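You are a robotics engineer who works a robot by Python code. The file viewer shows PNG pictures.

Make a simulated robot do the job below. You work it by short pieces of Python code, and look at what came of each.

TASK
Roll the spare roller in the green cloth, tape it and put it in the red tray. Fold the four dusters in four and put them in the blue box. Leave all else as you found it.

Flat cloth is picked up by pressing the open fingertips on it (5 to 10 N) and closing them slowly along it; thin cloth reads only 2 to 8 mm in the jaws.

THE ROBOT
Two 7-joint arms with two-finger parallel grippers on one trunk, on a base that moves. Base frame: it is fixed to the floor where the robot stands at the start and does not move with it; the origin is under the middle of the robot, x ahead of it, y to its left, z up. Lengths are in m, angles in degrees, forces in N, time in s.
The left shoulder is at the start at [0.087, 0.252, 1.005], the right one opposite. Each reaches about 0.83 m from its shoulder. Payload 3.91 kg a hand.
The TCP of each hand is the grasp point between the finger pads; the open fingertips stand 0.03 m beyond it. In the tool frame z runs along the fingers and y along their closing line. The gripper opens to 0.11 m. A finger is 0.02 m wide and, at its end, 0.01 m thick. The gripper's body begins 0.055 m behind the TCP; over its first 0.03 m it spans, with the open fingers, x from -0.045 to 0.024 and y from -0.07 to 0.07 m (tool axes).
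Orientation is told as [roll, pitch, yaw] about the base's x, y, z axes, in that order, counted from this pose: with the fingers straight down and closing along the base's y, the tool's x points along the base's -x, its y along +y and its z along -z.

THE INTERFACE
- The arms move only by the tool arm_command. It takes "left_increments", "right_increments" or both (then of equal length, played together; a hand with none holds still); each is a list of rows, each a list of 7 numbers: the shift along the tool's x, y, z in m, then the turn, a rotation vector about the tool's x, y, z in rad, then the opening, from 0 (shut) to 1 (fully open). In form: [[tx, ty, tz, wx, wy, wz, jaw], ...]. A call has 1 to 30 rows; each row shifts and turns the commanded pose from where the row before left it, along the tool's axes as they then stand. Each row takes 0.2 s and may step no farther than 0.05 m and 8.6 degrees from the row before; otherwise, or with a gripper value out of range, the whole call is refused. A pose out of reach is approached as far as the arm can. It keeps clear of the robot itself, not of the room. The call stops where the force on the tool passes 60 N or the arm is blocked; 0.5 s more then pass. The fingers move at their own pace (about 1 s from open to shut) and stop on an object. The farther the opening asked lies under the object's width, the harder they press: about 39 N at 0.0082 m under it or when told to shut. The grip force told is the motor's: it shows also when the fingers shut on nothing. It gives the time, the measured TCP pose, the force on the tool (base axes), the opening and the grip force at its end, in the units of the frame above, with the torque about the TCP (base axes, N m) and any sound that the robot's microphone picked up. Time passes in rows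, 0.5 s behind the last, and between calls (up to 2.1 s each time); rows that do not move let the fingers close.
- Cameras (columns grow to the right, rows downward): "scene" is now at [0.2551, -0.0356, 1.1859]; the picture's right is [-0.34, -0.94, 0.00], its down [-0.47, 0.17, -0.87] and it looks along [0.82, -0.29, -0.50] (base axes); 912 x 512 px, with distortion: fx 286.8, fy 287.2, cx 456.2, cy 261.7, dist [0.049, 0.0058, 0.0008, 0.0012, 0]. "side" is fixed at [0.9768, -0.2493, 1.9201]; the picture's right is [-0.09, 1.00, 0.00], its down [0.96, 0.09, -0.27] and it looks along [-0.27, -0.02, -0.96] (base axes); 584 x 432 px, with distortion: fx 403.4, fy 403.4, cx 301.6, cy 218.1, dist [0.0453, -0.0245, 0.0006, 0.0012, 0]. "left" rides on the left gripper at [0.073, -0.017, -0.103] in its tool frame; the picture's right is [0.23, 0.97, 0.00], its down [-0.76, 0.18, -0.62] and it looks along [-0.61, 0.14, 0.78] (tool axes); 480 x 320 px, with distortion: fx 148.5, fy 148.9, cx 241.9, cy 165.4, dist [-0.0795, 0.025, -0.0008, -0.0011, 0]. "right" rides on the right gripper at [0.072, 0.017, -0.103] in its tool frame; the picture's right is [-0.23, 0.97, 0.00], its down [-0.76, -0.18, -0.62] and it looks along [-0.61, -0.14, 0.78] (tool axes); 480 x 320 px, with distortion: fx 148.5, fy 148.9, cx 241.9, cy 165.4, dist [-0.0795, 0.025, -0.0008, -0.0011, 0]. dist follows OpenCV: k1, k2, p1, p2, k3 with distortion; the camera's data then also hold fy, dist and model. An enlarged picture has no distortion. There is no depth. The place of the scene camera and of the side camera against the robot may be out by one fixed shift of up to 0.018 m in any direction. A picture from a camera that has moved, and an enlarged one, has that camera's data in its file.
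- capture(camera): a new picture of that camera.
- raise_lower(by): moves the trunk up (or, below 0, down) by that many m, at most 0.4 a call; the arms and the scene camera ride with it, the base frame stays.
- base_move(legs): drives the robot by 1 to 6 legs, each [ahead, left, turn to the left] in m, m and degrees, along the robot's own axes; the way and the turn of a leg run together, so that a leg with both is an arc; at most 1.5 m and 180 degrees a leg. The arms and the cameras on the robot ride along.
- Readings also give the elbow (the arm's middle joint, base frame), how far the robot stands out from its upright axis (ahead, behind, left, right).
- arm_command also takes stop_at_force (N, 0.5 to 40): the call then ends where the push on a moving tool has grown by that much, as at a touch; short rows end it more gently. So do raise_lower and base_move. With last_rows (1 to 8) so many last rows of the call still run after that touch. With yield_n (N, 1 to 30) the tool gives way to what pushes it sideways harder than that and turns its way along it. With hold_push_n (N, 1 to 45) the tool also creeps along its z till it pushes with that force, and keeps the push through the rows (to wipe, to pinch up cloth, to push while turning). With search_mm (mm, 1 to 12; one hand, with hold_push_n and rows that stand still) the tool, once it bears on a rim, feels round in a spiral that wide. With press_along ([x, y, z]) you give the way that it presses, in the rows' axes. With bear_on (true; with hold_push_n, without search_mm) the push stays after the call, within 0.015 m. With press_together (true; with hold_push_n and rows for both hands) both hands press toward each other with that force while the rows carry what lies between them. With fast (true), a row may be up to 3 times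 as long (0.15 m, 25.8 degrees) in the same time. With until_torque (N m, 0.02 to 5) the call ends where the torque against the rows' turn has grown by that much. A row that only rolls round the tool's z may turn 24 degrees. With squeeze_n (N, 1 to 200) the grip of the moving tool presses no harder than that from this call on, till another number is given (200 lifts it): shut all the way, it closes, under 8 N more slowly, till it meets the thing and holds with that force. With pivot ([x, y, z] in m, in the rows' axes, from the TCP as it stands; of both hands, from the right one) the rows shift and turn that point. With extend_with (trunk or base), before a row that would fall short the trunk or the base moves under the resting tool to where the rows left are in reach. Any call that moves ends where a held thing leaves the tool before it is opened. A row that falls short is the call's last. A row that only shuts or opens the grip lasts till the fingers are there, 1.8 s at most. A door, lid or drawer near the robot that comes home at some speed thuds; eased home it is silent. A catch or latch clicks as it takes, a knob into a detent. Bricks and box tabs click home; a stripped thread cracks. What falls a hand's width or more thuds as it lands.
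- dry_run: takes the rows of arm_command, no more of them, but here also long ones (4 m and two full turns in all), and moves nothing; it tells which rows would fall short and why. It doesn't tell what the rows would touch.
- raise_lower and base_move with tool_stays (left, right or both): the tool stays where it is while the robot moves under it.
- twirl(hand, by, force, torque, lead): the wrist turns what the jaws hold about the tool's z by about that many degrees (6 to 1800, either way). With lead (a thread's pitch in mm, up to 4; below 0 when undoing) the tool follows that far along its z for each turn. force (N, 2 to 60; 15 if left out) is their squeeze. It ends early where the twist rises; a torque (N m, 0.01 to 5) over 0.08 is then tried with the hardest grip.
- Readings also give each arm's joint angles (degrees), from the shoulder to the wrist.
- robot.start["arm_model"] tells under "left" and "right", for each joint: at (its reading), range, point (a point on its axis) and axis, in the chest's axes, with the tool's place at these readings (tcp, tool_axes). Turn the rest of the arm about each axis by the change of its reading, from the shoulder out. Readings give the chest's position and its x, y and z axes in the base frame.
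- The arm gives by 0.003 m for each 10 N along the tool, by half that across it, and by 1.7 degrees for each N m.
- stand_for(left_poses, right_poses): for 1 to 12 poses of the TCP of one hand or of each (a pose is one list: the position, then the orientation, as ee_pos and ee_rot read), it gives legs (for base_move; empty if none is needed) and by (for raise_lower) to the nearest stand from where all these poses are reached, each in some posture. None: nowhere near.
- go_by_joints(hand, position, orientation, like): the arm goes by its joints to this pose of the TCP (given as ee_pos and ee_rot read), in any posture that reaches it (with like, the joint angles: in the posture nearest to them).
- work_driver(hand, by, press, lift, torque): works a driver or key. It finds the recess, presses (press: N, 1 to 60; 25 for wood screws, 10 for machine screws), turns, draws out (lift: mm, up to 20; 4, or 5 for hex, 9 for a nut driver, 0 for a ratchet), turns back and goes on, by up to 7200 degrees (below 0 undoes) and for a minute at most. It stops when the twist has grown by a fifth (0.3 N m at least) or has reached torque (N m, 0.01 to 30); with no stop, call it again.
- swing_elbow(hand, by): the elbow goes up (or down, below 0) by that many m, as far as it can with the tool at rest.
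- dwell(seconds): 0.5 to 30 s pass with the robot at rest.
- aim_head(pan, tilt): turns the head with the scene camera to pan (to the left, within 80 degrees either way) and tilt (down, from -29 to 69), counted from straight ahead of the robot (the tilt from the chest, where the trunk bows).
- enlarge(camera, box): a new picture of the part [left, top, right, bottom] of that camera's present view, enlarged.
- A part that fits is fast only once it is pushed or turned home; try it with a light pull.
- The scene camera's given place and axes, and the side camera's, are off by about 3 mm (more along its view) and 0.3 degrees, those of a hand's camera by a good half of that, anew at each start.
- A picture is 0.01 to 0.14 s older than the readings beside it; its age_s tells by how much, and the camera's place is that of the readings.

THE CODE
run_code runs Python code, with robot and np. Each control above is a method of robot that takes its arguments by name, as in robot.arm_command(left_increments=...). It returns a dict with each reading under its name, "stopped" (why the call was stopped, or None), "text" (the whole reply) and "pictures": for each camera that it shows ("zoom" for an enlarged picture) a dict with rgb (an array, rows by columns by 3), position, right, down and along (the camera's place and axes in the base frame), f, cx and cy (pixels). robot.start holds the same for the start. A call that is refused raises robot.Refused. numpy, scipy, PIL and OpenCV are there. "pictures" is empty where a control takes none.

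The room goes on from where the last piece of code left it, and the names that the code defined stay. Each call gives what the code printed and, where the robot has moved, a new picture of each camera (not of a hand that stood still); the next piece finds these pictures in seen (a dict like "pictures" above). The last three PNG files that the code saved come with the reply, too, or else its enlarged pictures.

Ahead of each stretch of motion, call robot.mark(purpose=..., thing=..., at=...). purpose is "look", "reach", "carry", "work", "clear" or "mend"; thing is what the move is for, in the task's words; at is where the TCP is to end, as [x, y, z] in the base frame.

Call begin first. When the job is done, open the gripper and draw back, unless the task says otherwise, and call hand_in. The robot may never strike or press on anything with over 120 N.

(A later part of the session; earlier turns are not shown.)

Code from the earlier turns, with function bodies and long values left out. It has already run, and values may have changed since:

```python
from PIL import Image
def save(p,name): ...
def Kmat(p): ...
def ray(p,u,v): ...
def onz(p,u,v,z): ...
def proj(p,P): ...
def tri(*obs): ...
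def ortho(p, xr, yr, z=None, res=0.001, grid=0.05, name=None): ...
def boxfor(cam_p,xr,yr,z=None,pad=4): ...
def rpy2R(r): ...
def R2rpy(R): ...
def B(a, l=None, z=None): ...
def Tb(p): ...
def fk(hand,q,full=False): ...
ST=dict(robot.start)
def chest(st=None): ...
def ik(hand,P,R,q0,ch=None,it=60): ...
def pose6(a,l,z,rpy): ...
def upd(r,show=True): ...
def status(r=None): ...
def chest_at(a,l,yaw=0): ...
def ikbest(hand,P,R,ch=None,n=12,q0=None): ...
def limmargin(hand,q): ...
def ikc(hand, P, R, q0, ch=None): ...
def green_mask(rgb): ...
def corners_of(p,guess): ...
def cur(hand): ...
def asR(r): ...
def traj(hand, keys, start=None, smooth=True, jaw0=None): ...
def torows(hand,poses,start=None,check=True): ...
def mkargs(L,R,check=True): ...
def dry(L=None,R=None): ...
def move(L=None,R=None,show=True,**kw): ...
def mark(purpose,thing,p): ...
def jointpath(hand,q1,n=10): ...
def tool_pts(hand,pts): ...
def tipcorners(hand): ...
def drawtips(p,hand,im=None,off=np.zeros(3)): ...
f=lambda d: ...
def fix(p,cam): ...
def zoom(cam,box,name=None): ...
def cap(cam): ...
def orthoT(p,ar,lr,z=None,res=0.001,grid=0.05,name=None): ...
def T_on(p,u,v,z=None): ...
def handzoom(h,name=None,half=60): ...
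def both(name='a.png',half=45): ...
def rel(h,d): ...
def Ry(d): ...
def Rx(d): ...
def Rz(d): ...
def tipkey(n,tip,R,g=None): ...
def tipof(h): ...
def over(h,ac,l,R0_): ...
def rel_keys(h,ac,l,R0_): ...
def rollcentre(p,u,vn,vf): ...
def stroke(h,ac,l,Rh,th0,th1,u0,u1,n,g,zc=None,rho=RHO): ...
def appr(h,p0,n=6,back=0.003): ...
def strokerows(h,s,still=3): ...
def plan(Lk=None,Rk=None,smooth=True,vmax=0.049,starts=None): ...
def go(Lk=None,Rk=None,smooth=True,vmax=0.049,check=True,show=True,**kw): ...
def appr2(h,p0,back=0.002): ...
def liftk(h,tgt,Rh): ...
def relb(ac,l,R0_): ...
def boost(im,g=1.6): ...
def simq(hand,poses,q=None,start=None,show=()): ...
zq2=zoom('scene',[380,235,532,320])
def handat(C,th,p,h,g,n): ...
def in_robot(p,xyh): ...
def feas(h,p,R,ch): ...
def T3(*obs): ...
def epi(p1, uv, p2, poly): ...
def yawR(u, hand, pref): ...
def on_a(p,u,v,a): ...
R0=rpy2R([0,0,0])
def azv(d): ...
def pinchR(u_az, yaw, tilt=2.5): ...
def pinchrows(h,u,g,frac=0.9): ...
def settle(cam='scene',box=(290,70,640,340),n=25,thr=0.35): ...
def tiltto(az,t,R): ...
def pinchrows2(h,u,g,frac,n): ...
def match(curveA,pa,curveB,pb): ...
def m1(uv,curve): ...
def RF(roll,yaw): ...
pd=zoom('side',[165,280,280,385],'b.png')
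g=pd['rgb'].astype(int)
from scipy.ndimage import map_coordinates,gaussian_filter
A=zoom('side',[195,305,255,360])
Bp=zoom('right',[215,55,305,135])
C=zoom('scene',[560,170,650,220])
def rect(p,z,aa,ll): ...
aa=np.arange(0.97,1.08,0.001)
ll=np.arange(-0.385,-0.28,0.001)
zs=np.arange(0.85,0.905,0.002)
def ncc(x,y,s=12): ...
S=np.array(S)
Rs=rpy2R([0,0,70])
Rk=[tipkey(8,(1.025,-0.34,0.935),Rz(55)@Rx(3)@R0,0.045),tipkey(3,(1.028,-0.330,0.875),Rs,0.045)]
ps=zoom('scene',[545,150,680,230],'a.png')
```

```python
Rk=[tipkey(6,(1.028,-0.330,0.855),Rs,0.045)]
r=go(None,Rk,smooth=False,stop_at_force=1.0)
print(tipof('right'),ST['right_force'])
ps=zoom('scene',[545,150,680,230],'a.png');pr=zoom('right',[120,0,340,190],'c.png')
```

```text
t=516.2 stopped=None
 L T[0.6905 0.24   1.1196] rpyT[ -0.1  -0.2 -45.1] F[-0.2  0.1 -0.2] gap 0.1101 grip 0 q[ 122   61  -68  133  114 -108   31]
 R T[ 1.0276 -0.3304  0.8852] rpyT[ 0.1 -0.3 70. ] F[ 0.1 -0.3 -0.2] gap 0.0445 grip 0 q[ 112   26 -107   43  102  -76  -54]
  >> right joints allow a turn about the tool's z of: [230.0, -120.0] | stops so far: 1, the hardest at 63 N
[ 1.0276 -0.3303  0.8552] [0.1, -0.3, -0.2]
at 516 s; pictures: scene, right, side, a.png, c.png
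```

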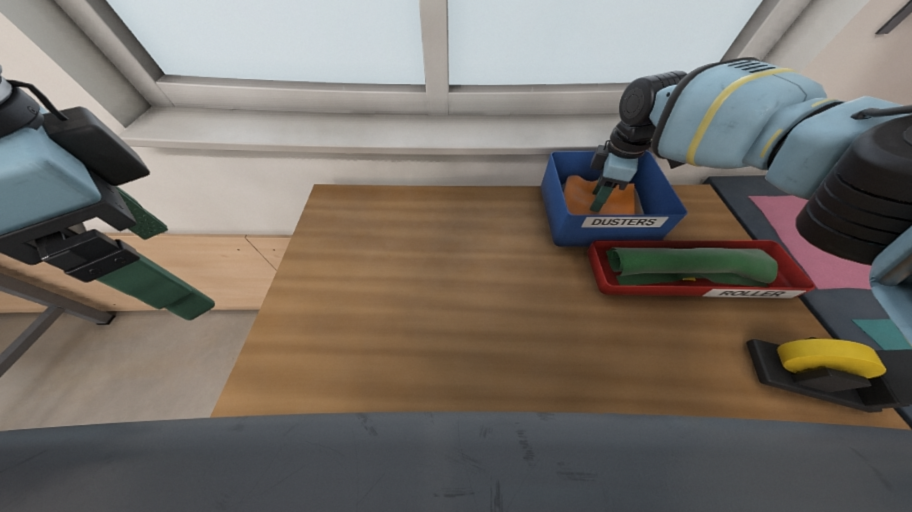

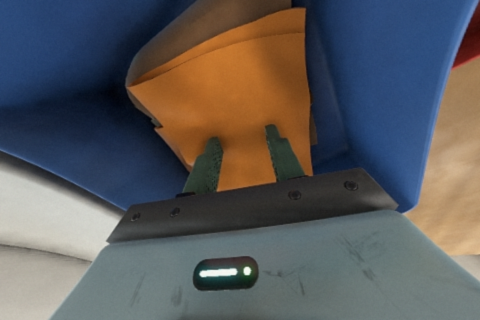

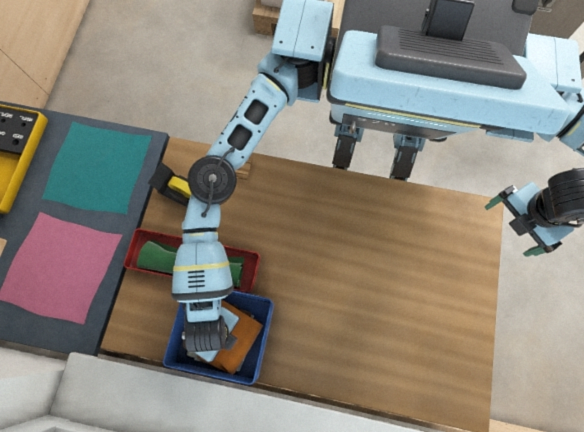

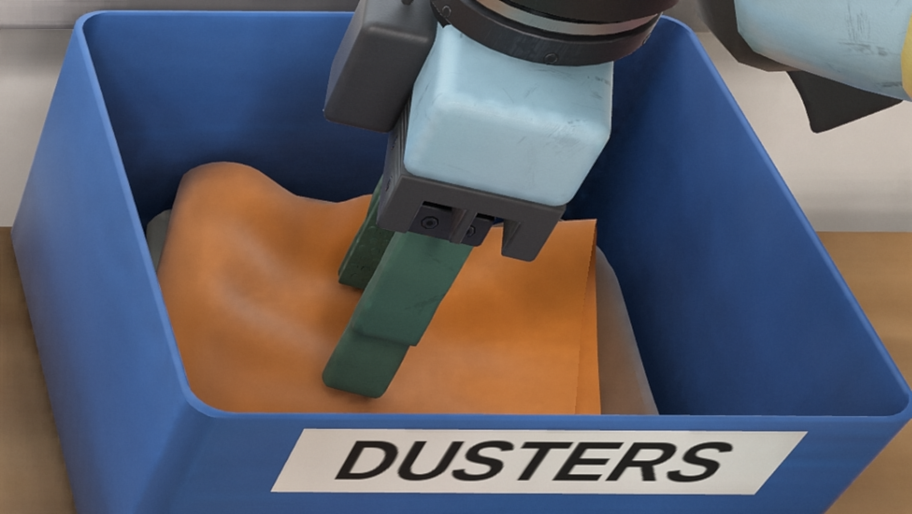

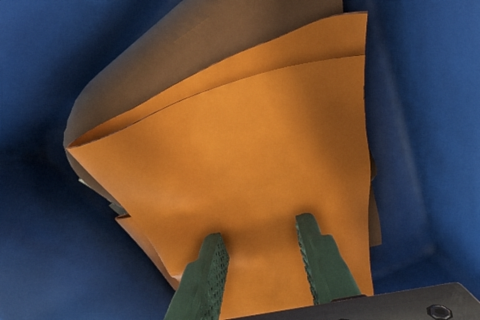

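```python
Rk=[tipkey(1,(1.0295,-0.327,0.852),Rs,0.045),tipkey(5,(1.0395,-0.306,0.851),Rs,0.045)]
mark('mend','orange duster',Rk[-1][1])
r=go(None,Rk,smooth=False)
print(tipof('right'),ST['right_force'])
ps=zoom('scene',[545,150,680,230],'a.png');pr=zoom('right',[120,0,340,190],'c.png');pd=zoom('side',[165,280,280,385],'b.png')
```

```text
t=517.9 stopped=None
 L T[0.6905 0.24   1.1197] rpyT[  0.   -0.2 -45.1] F[0.  0.2 0. ] gap 0.1101 grip 0 q[ 122   61  -68  133  114 -108   31]
 R T[ 1.04   -0.3059  0.8813] rpyT[ 0.   0.2 70. ] F[-0.4 -0.7 -0.3] gap 0.0445 grip 0 q[ 110   20 -106   35  102  -77  -55]
  >> right joints allow a turn about the tool's z of: [230.0, -110.0] | stops so far: 1, the hardest at 63 N
[ 1.0399 -0.306   0.8513] [-0.4, -0.7, -0.3]
at 518 s; pictures: scene, right, side, a.png, c.png, b.png
```

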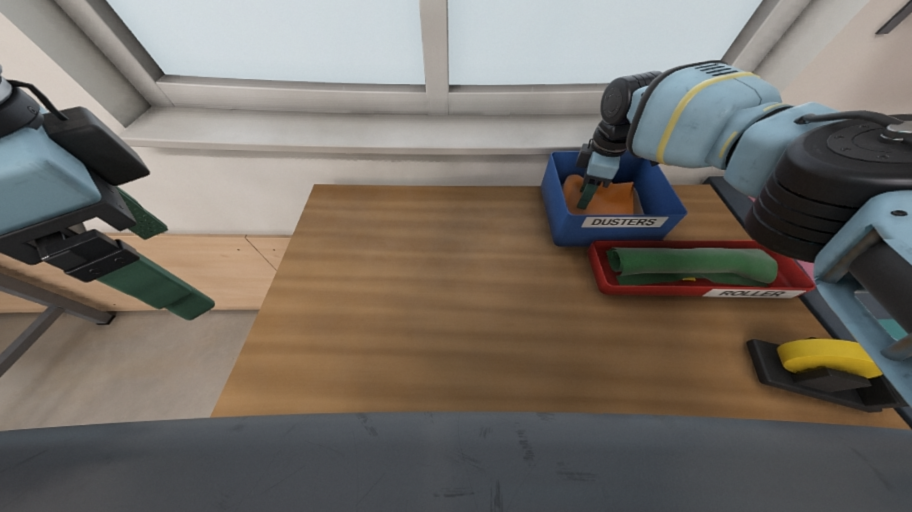

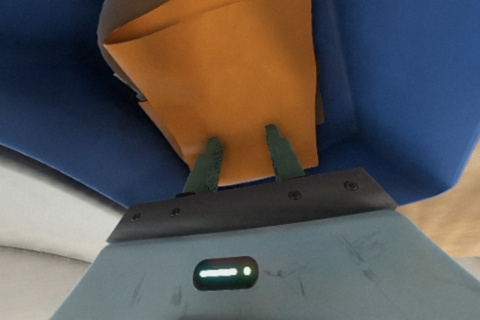

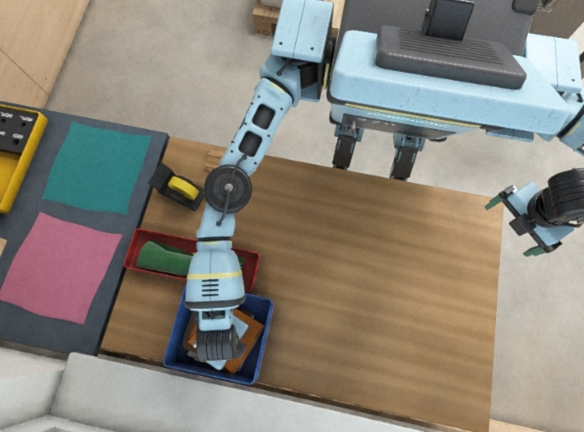

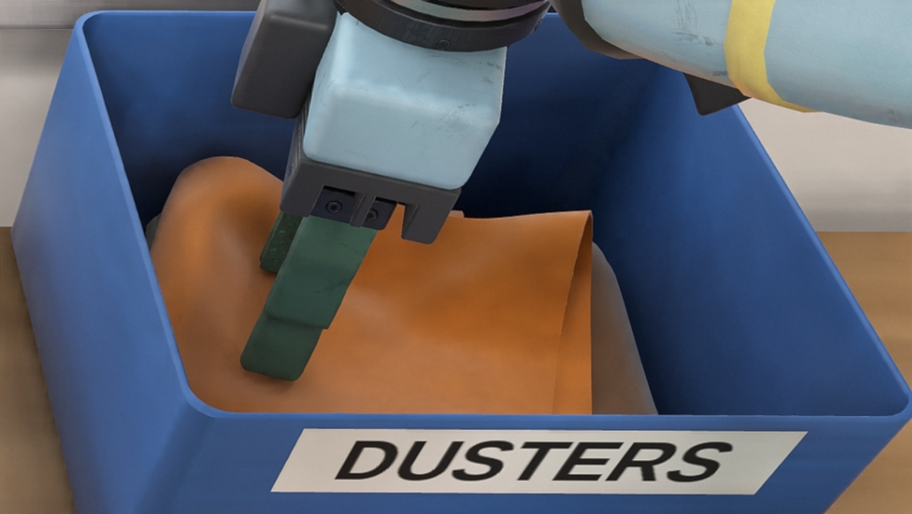

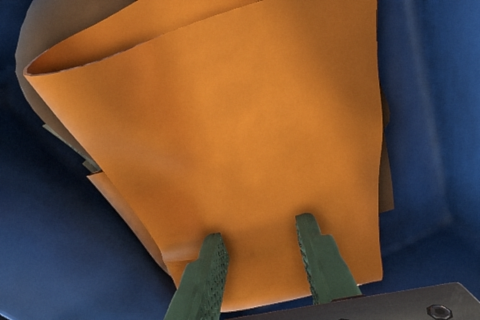

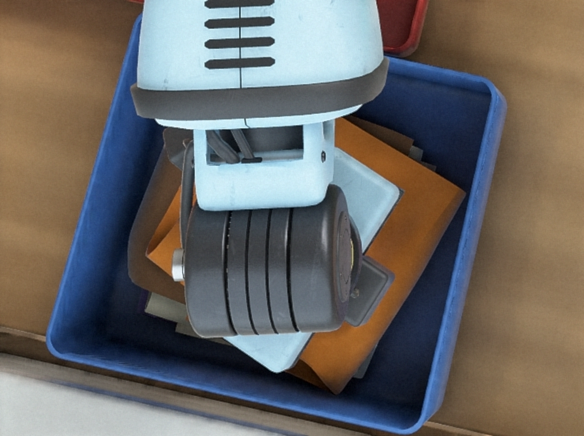

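```python
Rk=[tipkey(2,(1.039,-0.310,0.878),Rs,0.05),tipkey(2,(1.035,-0.340,0.882),Rs,0.06),tipkey(2,(1.035,-0.345,0.862),Rs,0.06)]
mark('mend','orange duster',tipkey(1,(1.035,-0.345,0.845),Rs)[1])
r=go(None,Rk)
print(ST['right_force'])
r=go(None,[tipkey(8,(1.035,-0.345,0.836),Rs,0.06)],smooth=False,stop_at_force=1.5)
print(tipof('right'),ST['right_force'])
ps=zoom('scene',[545,150,680,230],'a.png');pr=zoom('right',[100,0,340,190],'c.png')
```

```text
t=519.6 stopped=None
 L T[0.6906 0.2399 1.1197] rpyT[ -0.1  -0.2 -45.1] F[ 0.2  0.1 -0.1] gap 0.1101 grip 0 q[ 122   61  -68  133  114 -108   31]
 R T[ 1.0346 -0.3453  0.8914] rpyT[-0.1  0.2 70. ] F[-0.4 -0.4 -0.3] gap 0.0595 grip 0 q[ 111   25 -104   38  100  -78  -57]
  >> right joints allow a turn about the tool's z of: [230.0, -110.0] | stops so far: 1, the hardest at 63 N
[-0.4, -0.4, -0.3]
t=521.4 stopped=stopped in row 6 (right hand): the force on the tool changed by as much as was asked; the commanded pose now lies on the row's line, as far along as the tool got
 L T[0.6904 0.2401 1.1196] rpyT[ -0.1  -0.2 -45.1] F[ 0.   0.3 -0.1] gap 0.1101 grip 0 q[ 122   61  -68  133  114 -108   31]
 R T[ 1.0349 -0.3445  0.8778] rpyT[ 0.   0.2 70.1] F[ 0.  -0.5  0.9] gap 0.0595 grip 0 q[ 110   24 -107   36  103  -76  -58]
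  >> right joints allow a turn about the tool's z of: [230.0, -110.0] | stops so far: 1, the hardest at 63 N | stopped in row 6 (right hand): the force on the tool changed by as much as was asked; the commanded pose now lies on the row's line, as far along as the tool got
[ 1.0348 -0.3446  0.8478] [0.0, -0.5, 0.9]
at 521 s; pictures: scene, right, side, a.png, c.png
```

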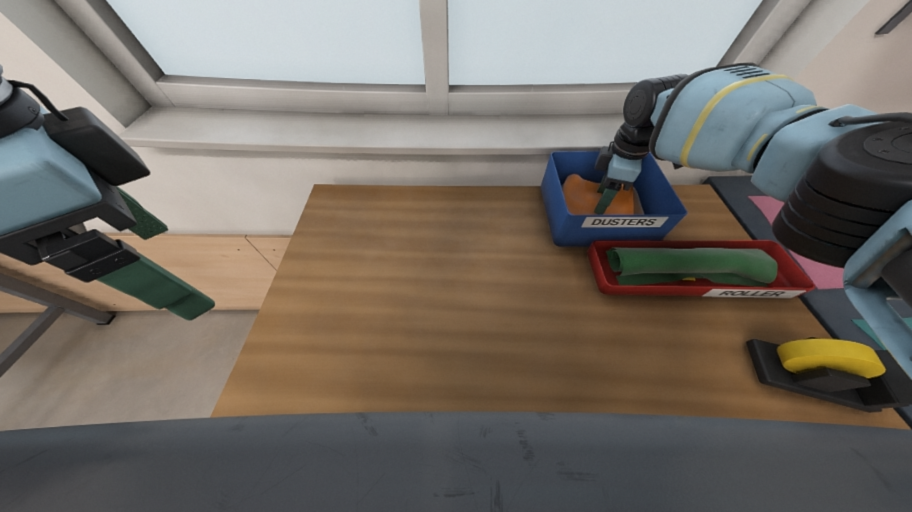

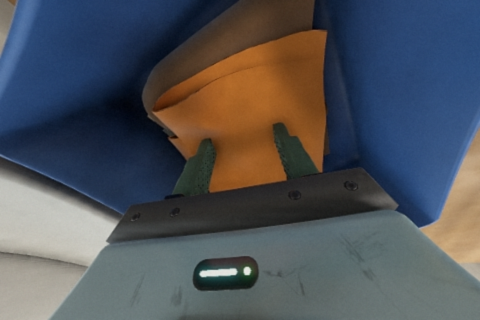

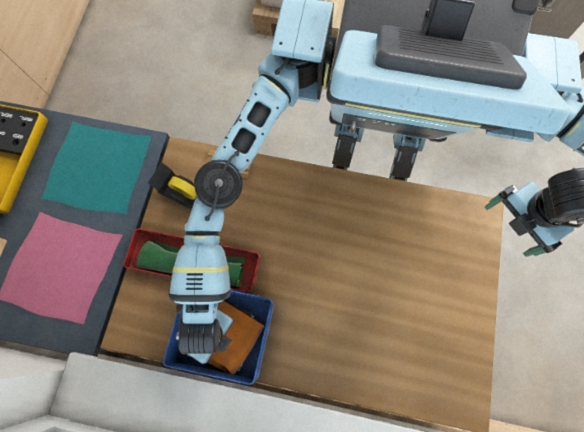

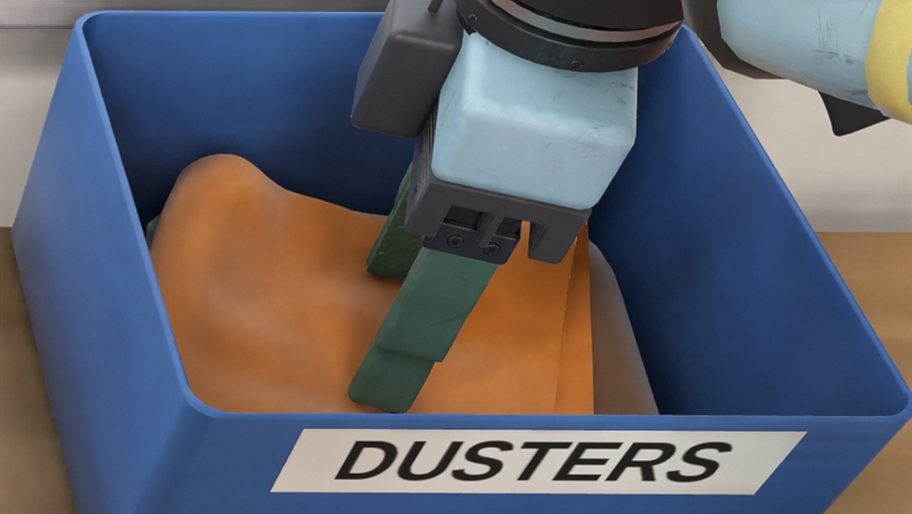

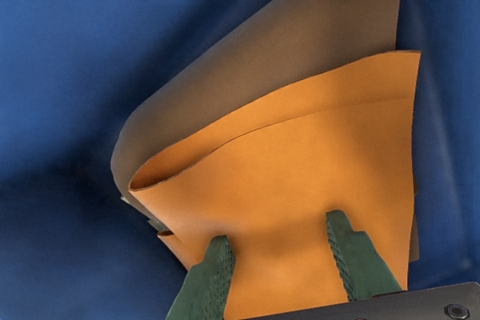

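```python
Rk=[tipkey(6,(1.044,-0.3245,0.847),Rs,0.06)]
mark('mend','orange duster',Rk[-1][1])
r=go(None,Rk,smooth=False)
print(tipof('right'),ST['right_force'])
ps=zoom('scene',[545,150,680,230],'a.png');pr=zoom('right',[100,0,340,190],'c.png');pd=zoom('side',[165,280,280,385],'b.png')
```

```text
t=522.8 stopped=None
 L T[0.6905 0.2401 1.1197] rpyT[  0.   -0.2 -45.1] F[ 0.   0.1 -0.1] gap 0.1101 grip 0 q[ 122   61  -68  133  114 -108   31]
 R T[ 1.0437 -0.3237  0.8771] rpyT[ 0.2  0.  69.8] F[-0.1 -0.9  0. ] gap 0.0595 grip 0 q[ 109   19 -106   30  103  -78  -60]
  >> right joints allow a turn about the tool's z of: [230.0, -110.0] | stops so far: 1, the hardest at 63 N
[ 1.0436 -0.3237  0.8471] [-0.1, -0.9, 0.0]
at 523 s; pictures: scene, right, side, a.png, c.png, b.png
```

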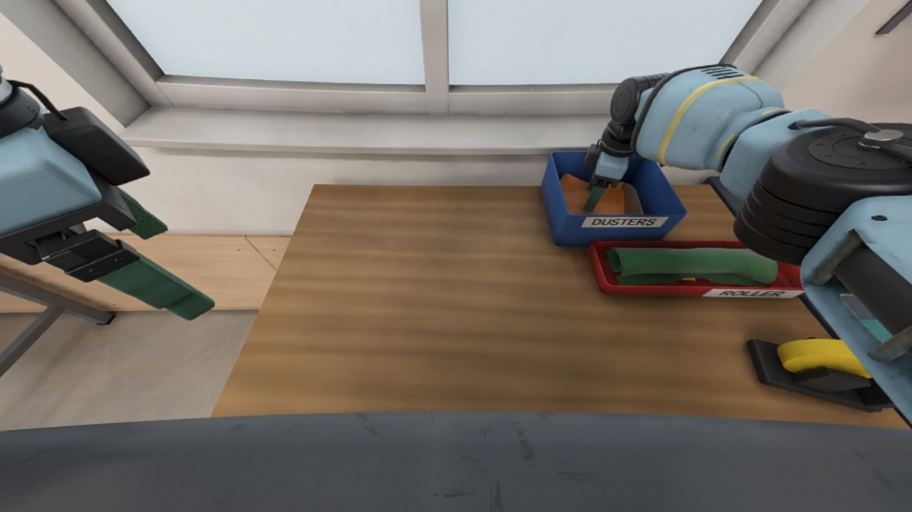

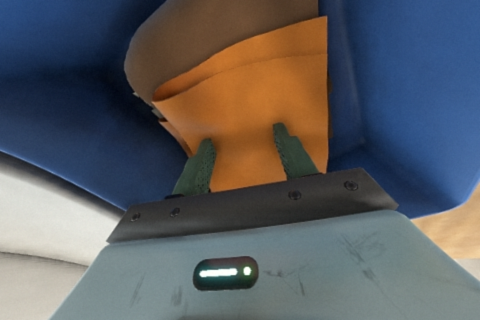

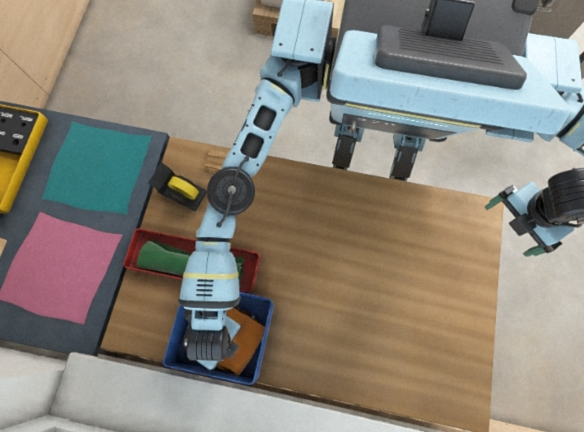

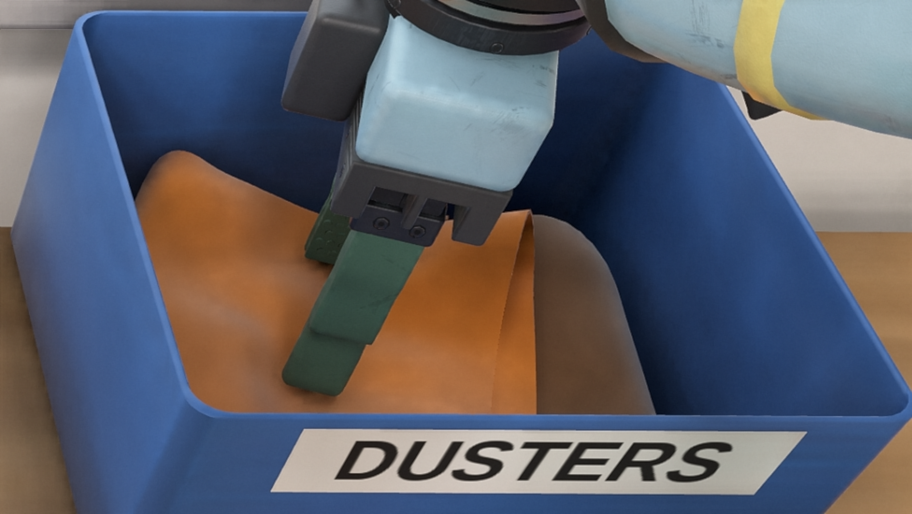

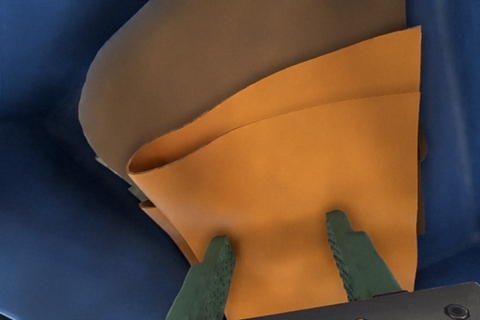

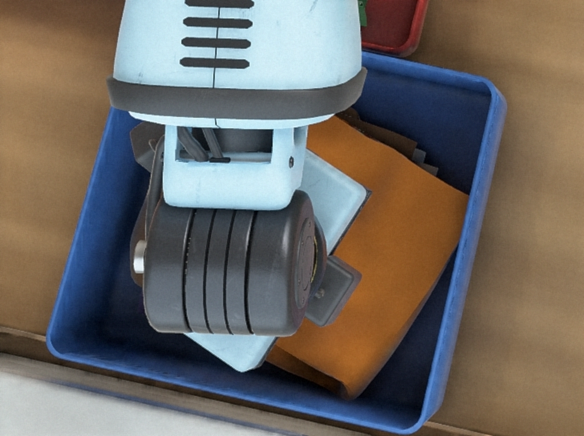

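```python
Rk=[tipkey(2,(1.043,-0.3245,0.885),Rs,0.06),tipkey(6,(0.97,-0.38,1.0),rpy2R([0,0,45]),0.08)]
mark('clear','orange duster',Rk[-1][1])
r=go(None,Rk)
```

```text
t=524.9 stopped=None
 L T[0.6903 0.2401 1.1193] rpyT[ -0.1  -0.2 -45.1] F[ 0.2 -0.4 -0.5] gap 0.1101 grip 0 q[ 122   61  -68  133  114 -108   31]
 R T[ 0.9696 -0.3804  1.0301] rpyT[-0.2 -0.3 45.1] F[ 0.   0.  -0.2] gap 0.0800 grip 0 q[ 129   44 -108   68  103  -87  -22]
  >> right joints allow a turn about the tool's z of: [200.0, -150.0] | stops so far: 1, the hardest at 63 N
at 525 s; pictures: scene, right, side
```

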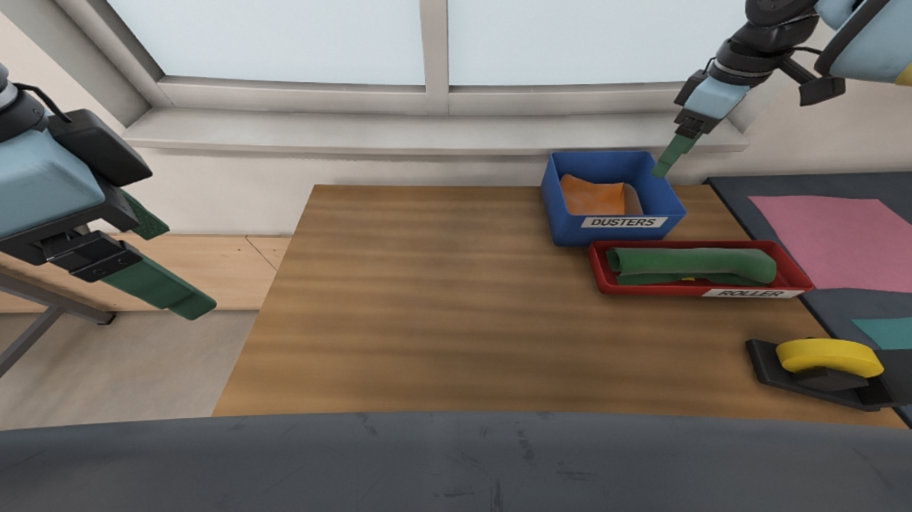

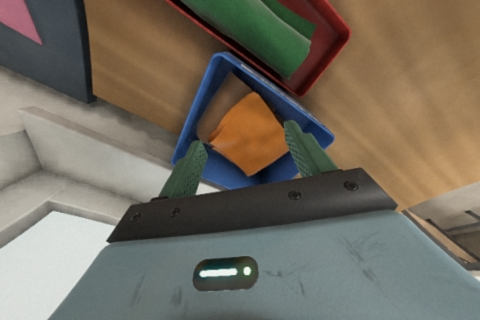

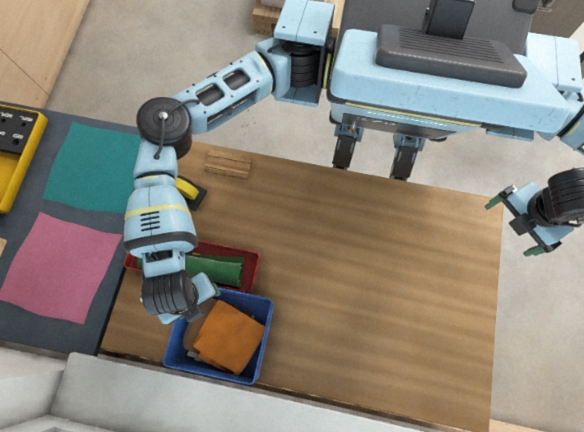

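```python
ps=zoom('scene',[545,140,695,230],'a.png');pd=zoom('side',[165,280,280,385],'b.png');pr=zoom('right',[100,60,320,200],'c.png')
```

```text
at 525 s; pictures: a.png, b.png, c.png
```

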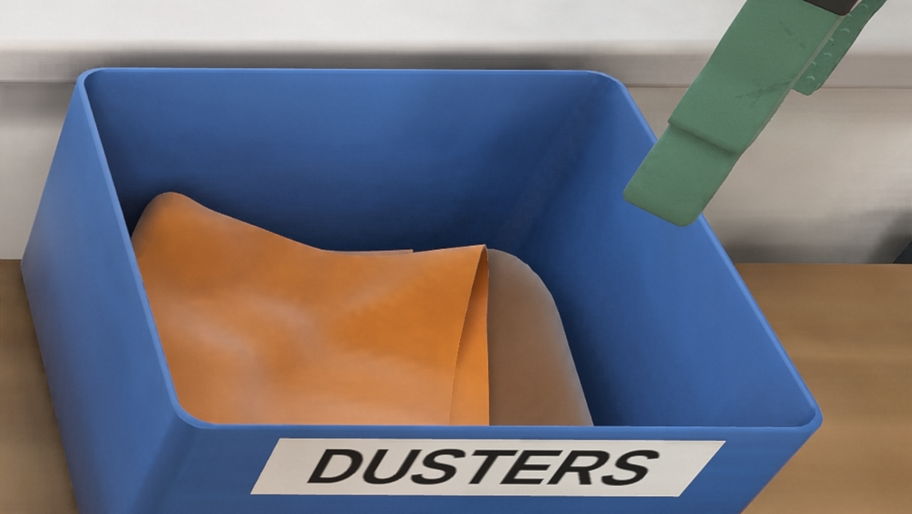

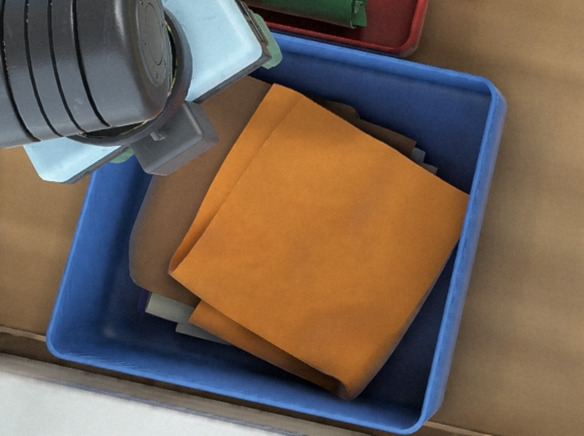

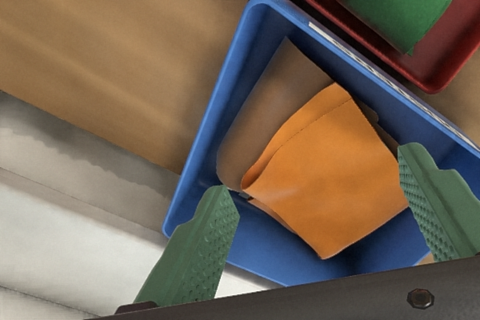

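```python
tf=T3((ps,485,245),(pd,169,272),(pr,241,189));print('top far corner',tf)
lf=T3((ps,412,250),(pd,189,321));print('low far corner',lf)
print('offset far',np.round(tf[0]-lf[0],3))
print('top near outer',T3((pd,303,96),(pr,351,97)))
print('top near inner',T3((pd,274,84),(pr,334,82)))
print('loop far',T3((ps,170,193),(pd,345,385)))
print('crease near',T_on(pd,468,196,0.868))
a=zoom('scene',[580,225,830,310],'a.png');b=zoom('right',[170,0,360,110],'b.png');c=zoom('side',[185,300,230,362],'c.png')
```

```text
top far corner (array([ 1.0662, -0.4004,  0.8761]), [0.0011, 0.0024, 0.0018])
low far corner (array([ 1.0932, -0.3897,  0.8496]), [0.0002, 0.0002])
offset far [-0.027 -0.011  0.027]
top near outer (array([ 0.9492, -0.3544,  0.8543]), [0.0016, 0.0016])
top near inner (array([ 0.9464, -0.3736,  0.8567]), [0.001, 0.001])
loop far (array([ 1.108 , -0.2855,  0.8667]), [0.0015, 0.0015])
crease near [ 0.9887 -0.24    0.868 ]
at 525 s; pictures: a.png, b.png, c.png
```

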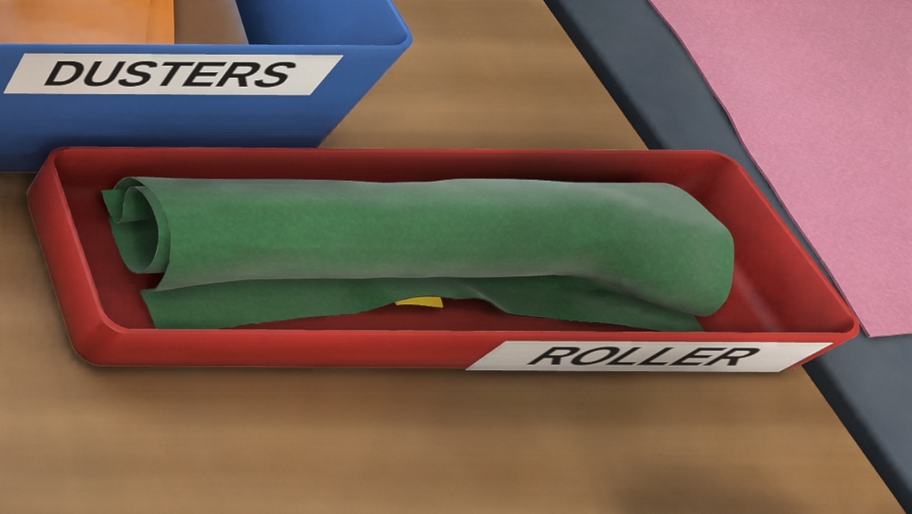

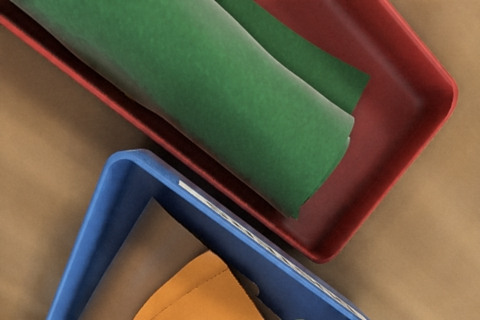

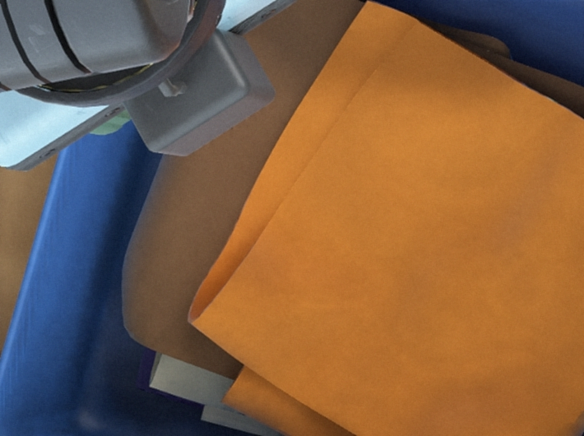

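```python
a=zoom('scene',[660,258,730,298],'a.png');b=zoom('scene',[595,235,665,295],'b.png');c=zoom('side',[120,220,270,300],'c.png')
```

```text
at 525 s; pictures: a.png, b.png, c.png
```

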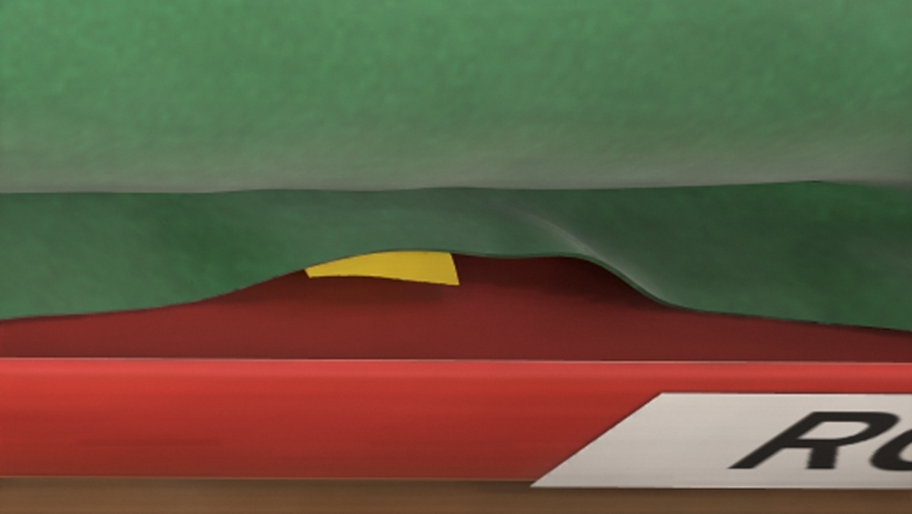

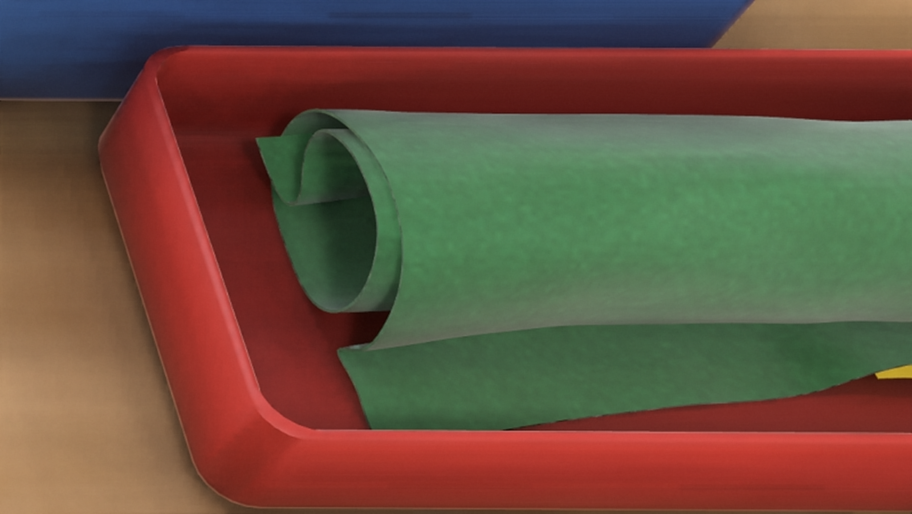

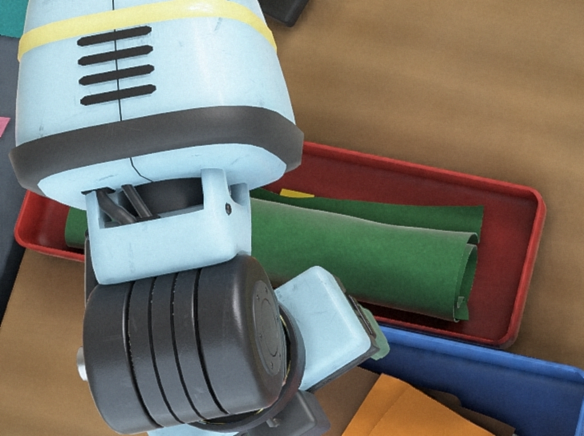

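```python
import os,glob
fs=sorted(glob.glob('*.png'),key=os.path.getmtime);print(os.getcwd(),len(fs));print(fs[:40],fs[-20:])
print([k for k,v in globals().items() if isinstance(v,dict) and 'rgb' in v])
```

```text
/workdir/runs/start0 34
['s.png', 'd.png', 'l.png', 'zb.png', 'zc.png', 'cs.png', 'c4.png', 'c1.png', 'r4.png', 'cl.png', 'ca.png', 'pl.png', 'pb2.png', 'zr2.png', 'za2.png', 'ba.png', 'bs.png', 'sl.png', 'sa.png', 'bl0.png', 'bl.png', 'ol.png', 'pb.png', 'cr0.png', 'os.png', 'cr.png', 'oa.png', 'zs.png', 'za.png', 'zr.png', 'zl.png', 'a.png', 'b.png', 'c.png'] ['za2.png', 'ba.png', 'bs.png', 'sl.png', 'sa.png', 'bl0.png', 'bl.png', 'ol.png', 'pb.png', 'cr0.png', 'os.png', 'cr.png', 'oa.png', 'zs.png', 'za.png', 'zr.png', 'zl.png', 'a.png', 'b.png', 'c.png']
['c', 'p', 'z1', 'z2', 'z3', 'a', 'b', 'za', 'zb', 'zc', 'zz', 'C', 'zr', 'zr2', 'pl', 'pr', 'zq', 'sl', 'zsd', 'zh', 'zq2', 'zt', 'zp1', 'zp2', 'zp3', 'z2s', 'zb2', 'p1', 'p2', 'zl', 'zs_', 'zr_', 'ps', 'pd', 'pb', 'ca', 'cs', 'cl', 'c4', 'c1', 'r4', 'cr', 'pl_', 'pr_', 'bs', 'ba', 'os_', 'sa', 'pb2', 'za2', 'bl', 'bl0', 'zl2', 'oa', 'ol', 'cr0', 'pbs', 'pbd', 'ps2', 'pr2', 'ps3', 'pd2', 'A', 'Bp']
at 525 s; pictures: none, as the robot has not moved
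```

```python
from PIL import ImageDraw
names=['p','z1','z2','z3','za','zb','zc','zz','zr','zr2','zq','zsd','zh','zq2','zt','zp1','zp2','zp3','z2s','zb2','p1','p2','zl','zs_','zr_','sl','pb','ca']
W,H=380,250;sheet=Image.new('RGB',(W*4,H*7),'white')
for i,n in enumerate(names):
    im=Image.fromarray(globals()[n]['rgb']).copy();im.thumbnail((W,H));ImageDraw.Draw(im).text((4,4),n,fill=(255,0,255));sheet.paste(im,((i%4)*W,(i//4)*H))
sheet.crop((0,0,W*4,H*4)).save('sheet1.png');sheet.crop((0,H*4,W*4,H*7)).save('sheet2.png')
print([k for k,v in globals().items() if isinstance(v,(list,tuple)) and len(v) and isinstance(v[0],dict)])
```

```text
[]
at 525 s; pictures: sheet1.png, sheet2.png
```

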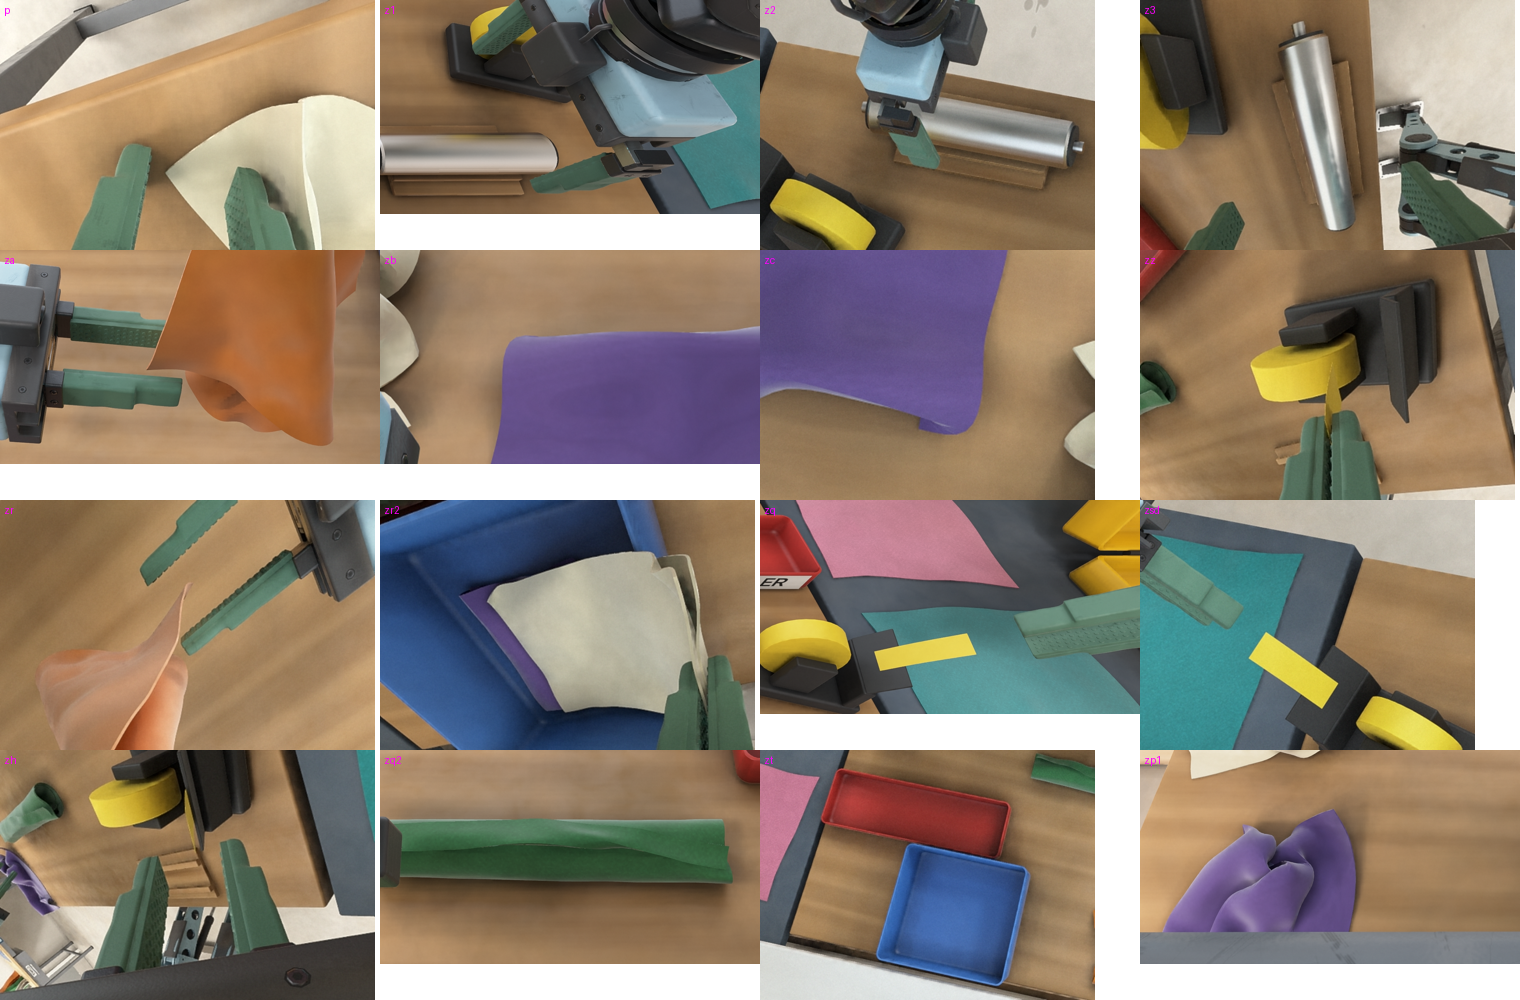

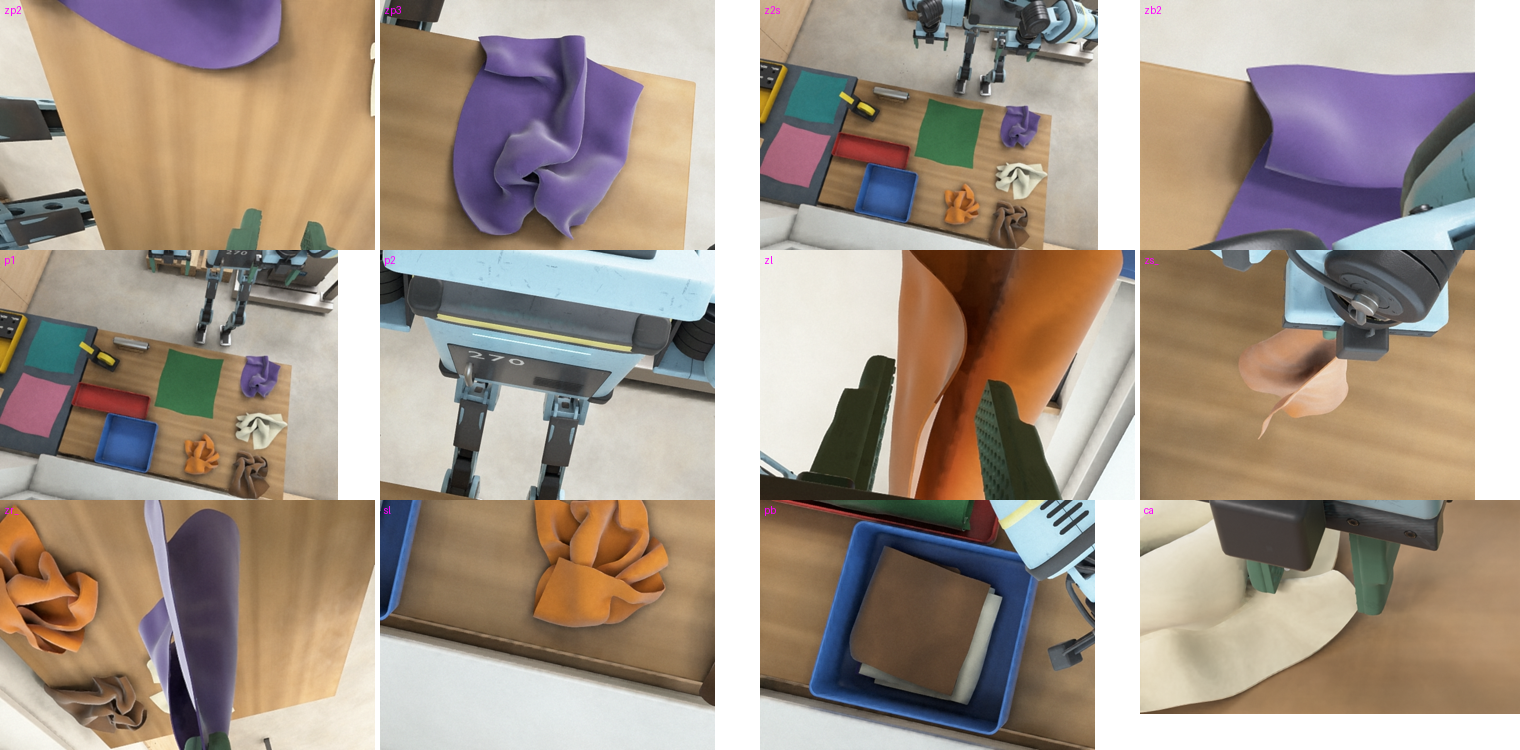

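```python
import linecache
fn=cur.__code__.co_filename;print(fn,go.__code__.co_filename,RF.__code__.co_filename)
pre=fn.rstrip('0123456789>').rstrip()
ks=[k for k in linecache.cache if k.startswith(fn[:5])]
print(len(ks),ks[:3],ks[-3:])
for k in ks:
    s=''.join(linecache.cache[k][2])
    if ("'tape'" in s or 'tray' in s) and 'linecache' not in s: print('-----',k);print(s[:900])
```

```text
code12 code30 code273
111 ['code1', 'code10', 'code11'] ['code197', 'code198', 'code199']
at 525 s; pictures: none, as the robot has not moved
```

```python
a=zoom('scene',[603,262,648,290],'a.png');b=zoom('right',[285,15,330,55],'b.png');c=zoom('scene',[735,245,795,292],'c.png')
```

```text
at 525 s; pictures: a.png, b.png, c.png
```

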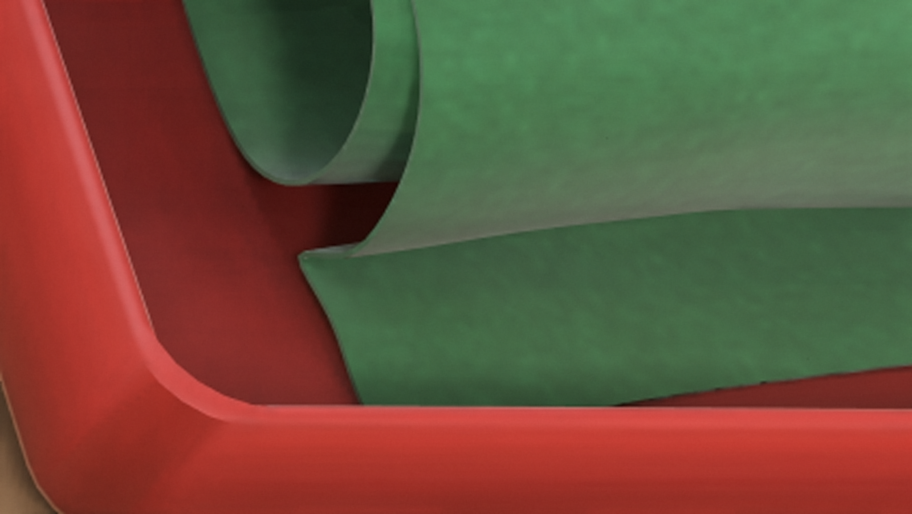

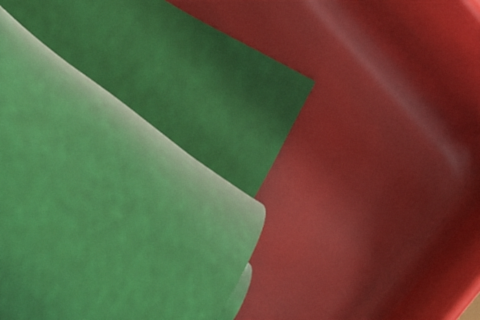

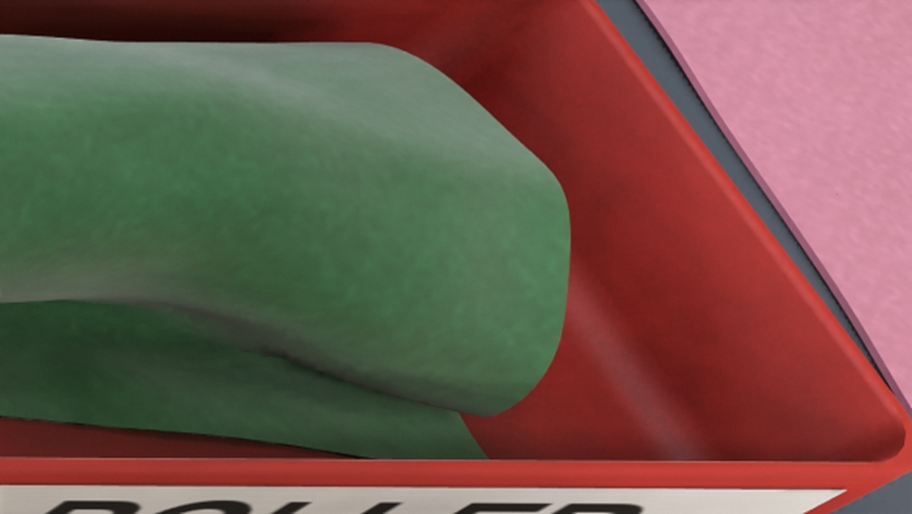

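```python
save(zq2,'a.png')
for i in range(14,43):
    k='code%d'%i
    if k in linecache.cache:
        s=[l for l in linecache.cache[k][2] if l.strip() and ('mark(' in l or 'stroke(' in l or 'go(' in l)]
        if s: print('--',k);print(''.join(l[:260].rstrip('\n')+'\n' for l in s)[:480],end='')
print(ST['clock'], 'scene cam',Tb(cap('scene')['position']))
print('hem corner',T3((a,360,405),(b,314,81)) if False else '')
pd=zoom('side',[130,225,260,295],'b.png')
```

```text
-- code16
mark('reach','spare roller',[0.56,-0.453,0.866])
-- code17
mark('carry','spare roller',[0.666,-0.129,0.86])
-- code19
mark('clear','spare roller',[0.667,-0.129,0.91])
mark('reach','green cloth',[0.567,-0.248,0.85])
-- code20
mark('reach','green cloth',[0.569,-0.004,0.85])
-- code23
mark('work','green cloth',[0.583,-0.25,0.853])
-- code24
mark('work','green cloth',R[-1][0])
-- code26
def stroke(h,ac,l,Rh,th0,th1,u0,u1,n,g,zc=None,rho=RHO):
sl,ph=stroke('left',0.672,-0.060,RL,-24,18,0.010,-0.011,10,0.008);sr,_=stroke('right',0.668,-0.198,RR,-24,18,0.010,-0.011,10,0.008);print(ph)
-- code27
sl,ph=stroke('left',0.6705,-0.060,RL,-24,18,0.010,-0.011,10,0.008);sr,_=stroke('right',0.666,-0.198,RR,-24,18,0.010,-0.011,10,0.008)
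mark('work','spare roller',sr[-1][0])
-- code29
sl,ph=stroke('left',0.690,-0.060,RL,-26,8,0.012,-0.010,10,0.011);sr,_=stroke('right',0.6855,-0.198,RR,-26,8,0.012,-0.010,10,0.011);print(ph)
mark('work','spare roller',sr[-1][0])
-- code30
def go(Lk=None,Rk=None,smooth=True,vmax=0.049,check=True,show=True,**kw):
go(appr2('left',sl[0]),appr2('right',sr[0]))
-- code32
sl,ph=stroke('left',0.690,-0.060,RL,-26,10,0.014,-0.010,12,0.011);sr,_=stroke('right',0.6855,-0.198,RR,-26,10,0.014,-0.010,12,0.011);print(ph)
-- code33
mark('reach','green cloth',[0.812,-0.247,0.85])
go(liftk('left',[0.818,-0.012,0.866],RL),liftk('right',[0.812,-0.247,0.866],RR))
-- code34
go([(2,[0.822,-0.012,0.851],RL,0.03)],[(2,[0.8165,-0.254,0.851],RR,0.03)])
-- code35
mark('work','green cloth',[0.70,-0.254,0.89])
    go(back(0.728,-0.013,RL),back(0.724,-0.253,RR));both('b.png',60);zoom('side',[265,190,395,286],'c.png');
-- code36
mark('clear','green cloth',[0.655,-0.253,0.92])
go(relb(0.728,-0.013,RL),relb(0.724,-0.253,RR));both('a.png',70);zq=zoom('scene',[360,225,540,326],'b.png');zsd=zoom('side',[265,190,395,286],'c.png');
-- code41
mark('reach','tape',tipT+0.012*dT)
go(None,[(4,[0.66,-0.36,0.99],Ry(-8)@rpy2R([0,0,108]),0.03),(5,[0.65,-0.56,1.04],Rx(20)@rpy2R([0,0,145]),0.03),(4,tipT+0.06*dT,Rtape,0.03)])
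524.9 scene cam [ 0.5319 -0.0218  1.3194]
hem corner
at 525 s; pictures: a.png, b.png
```

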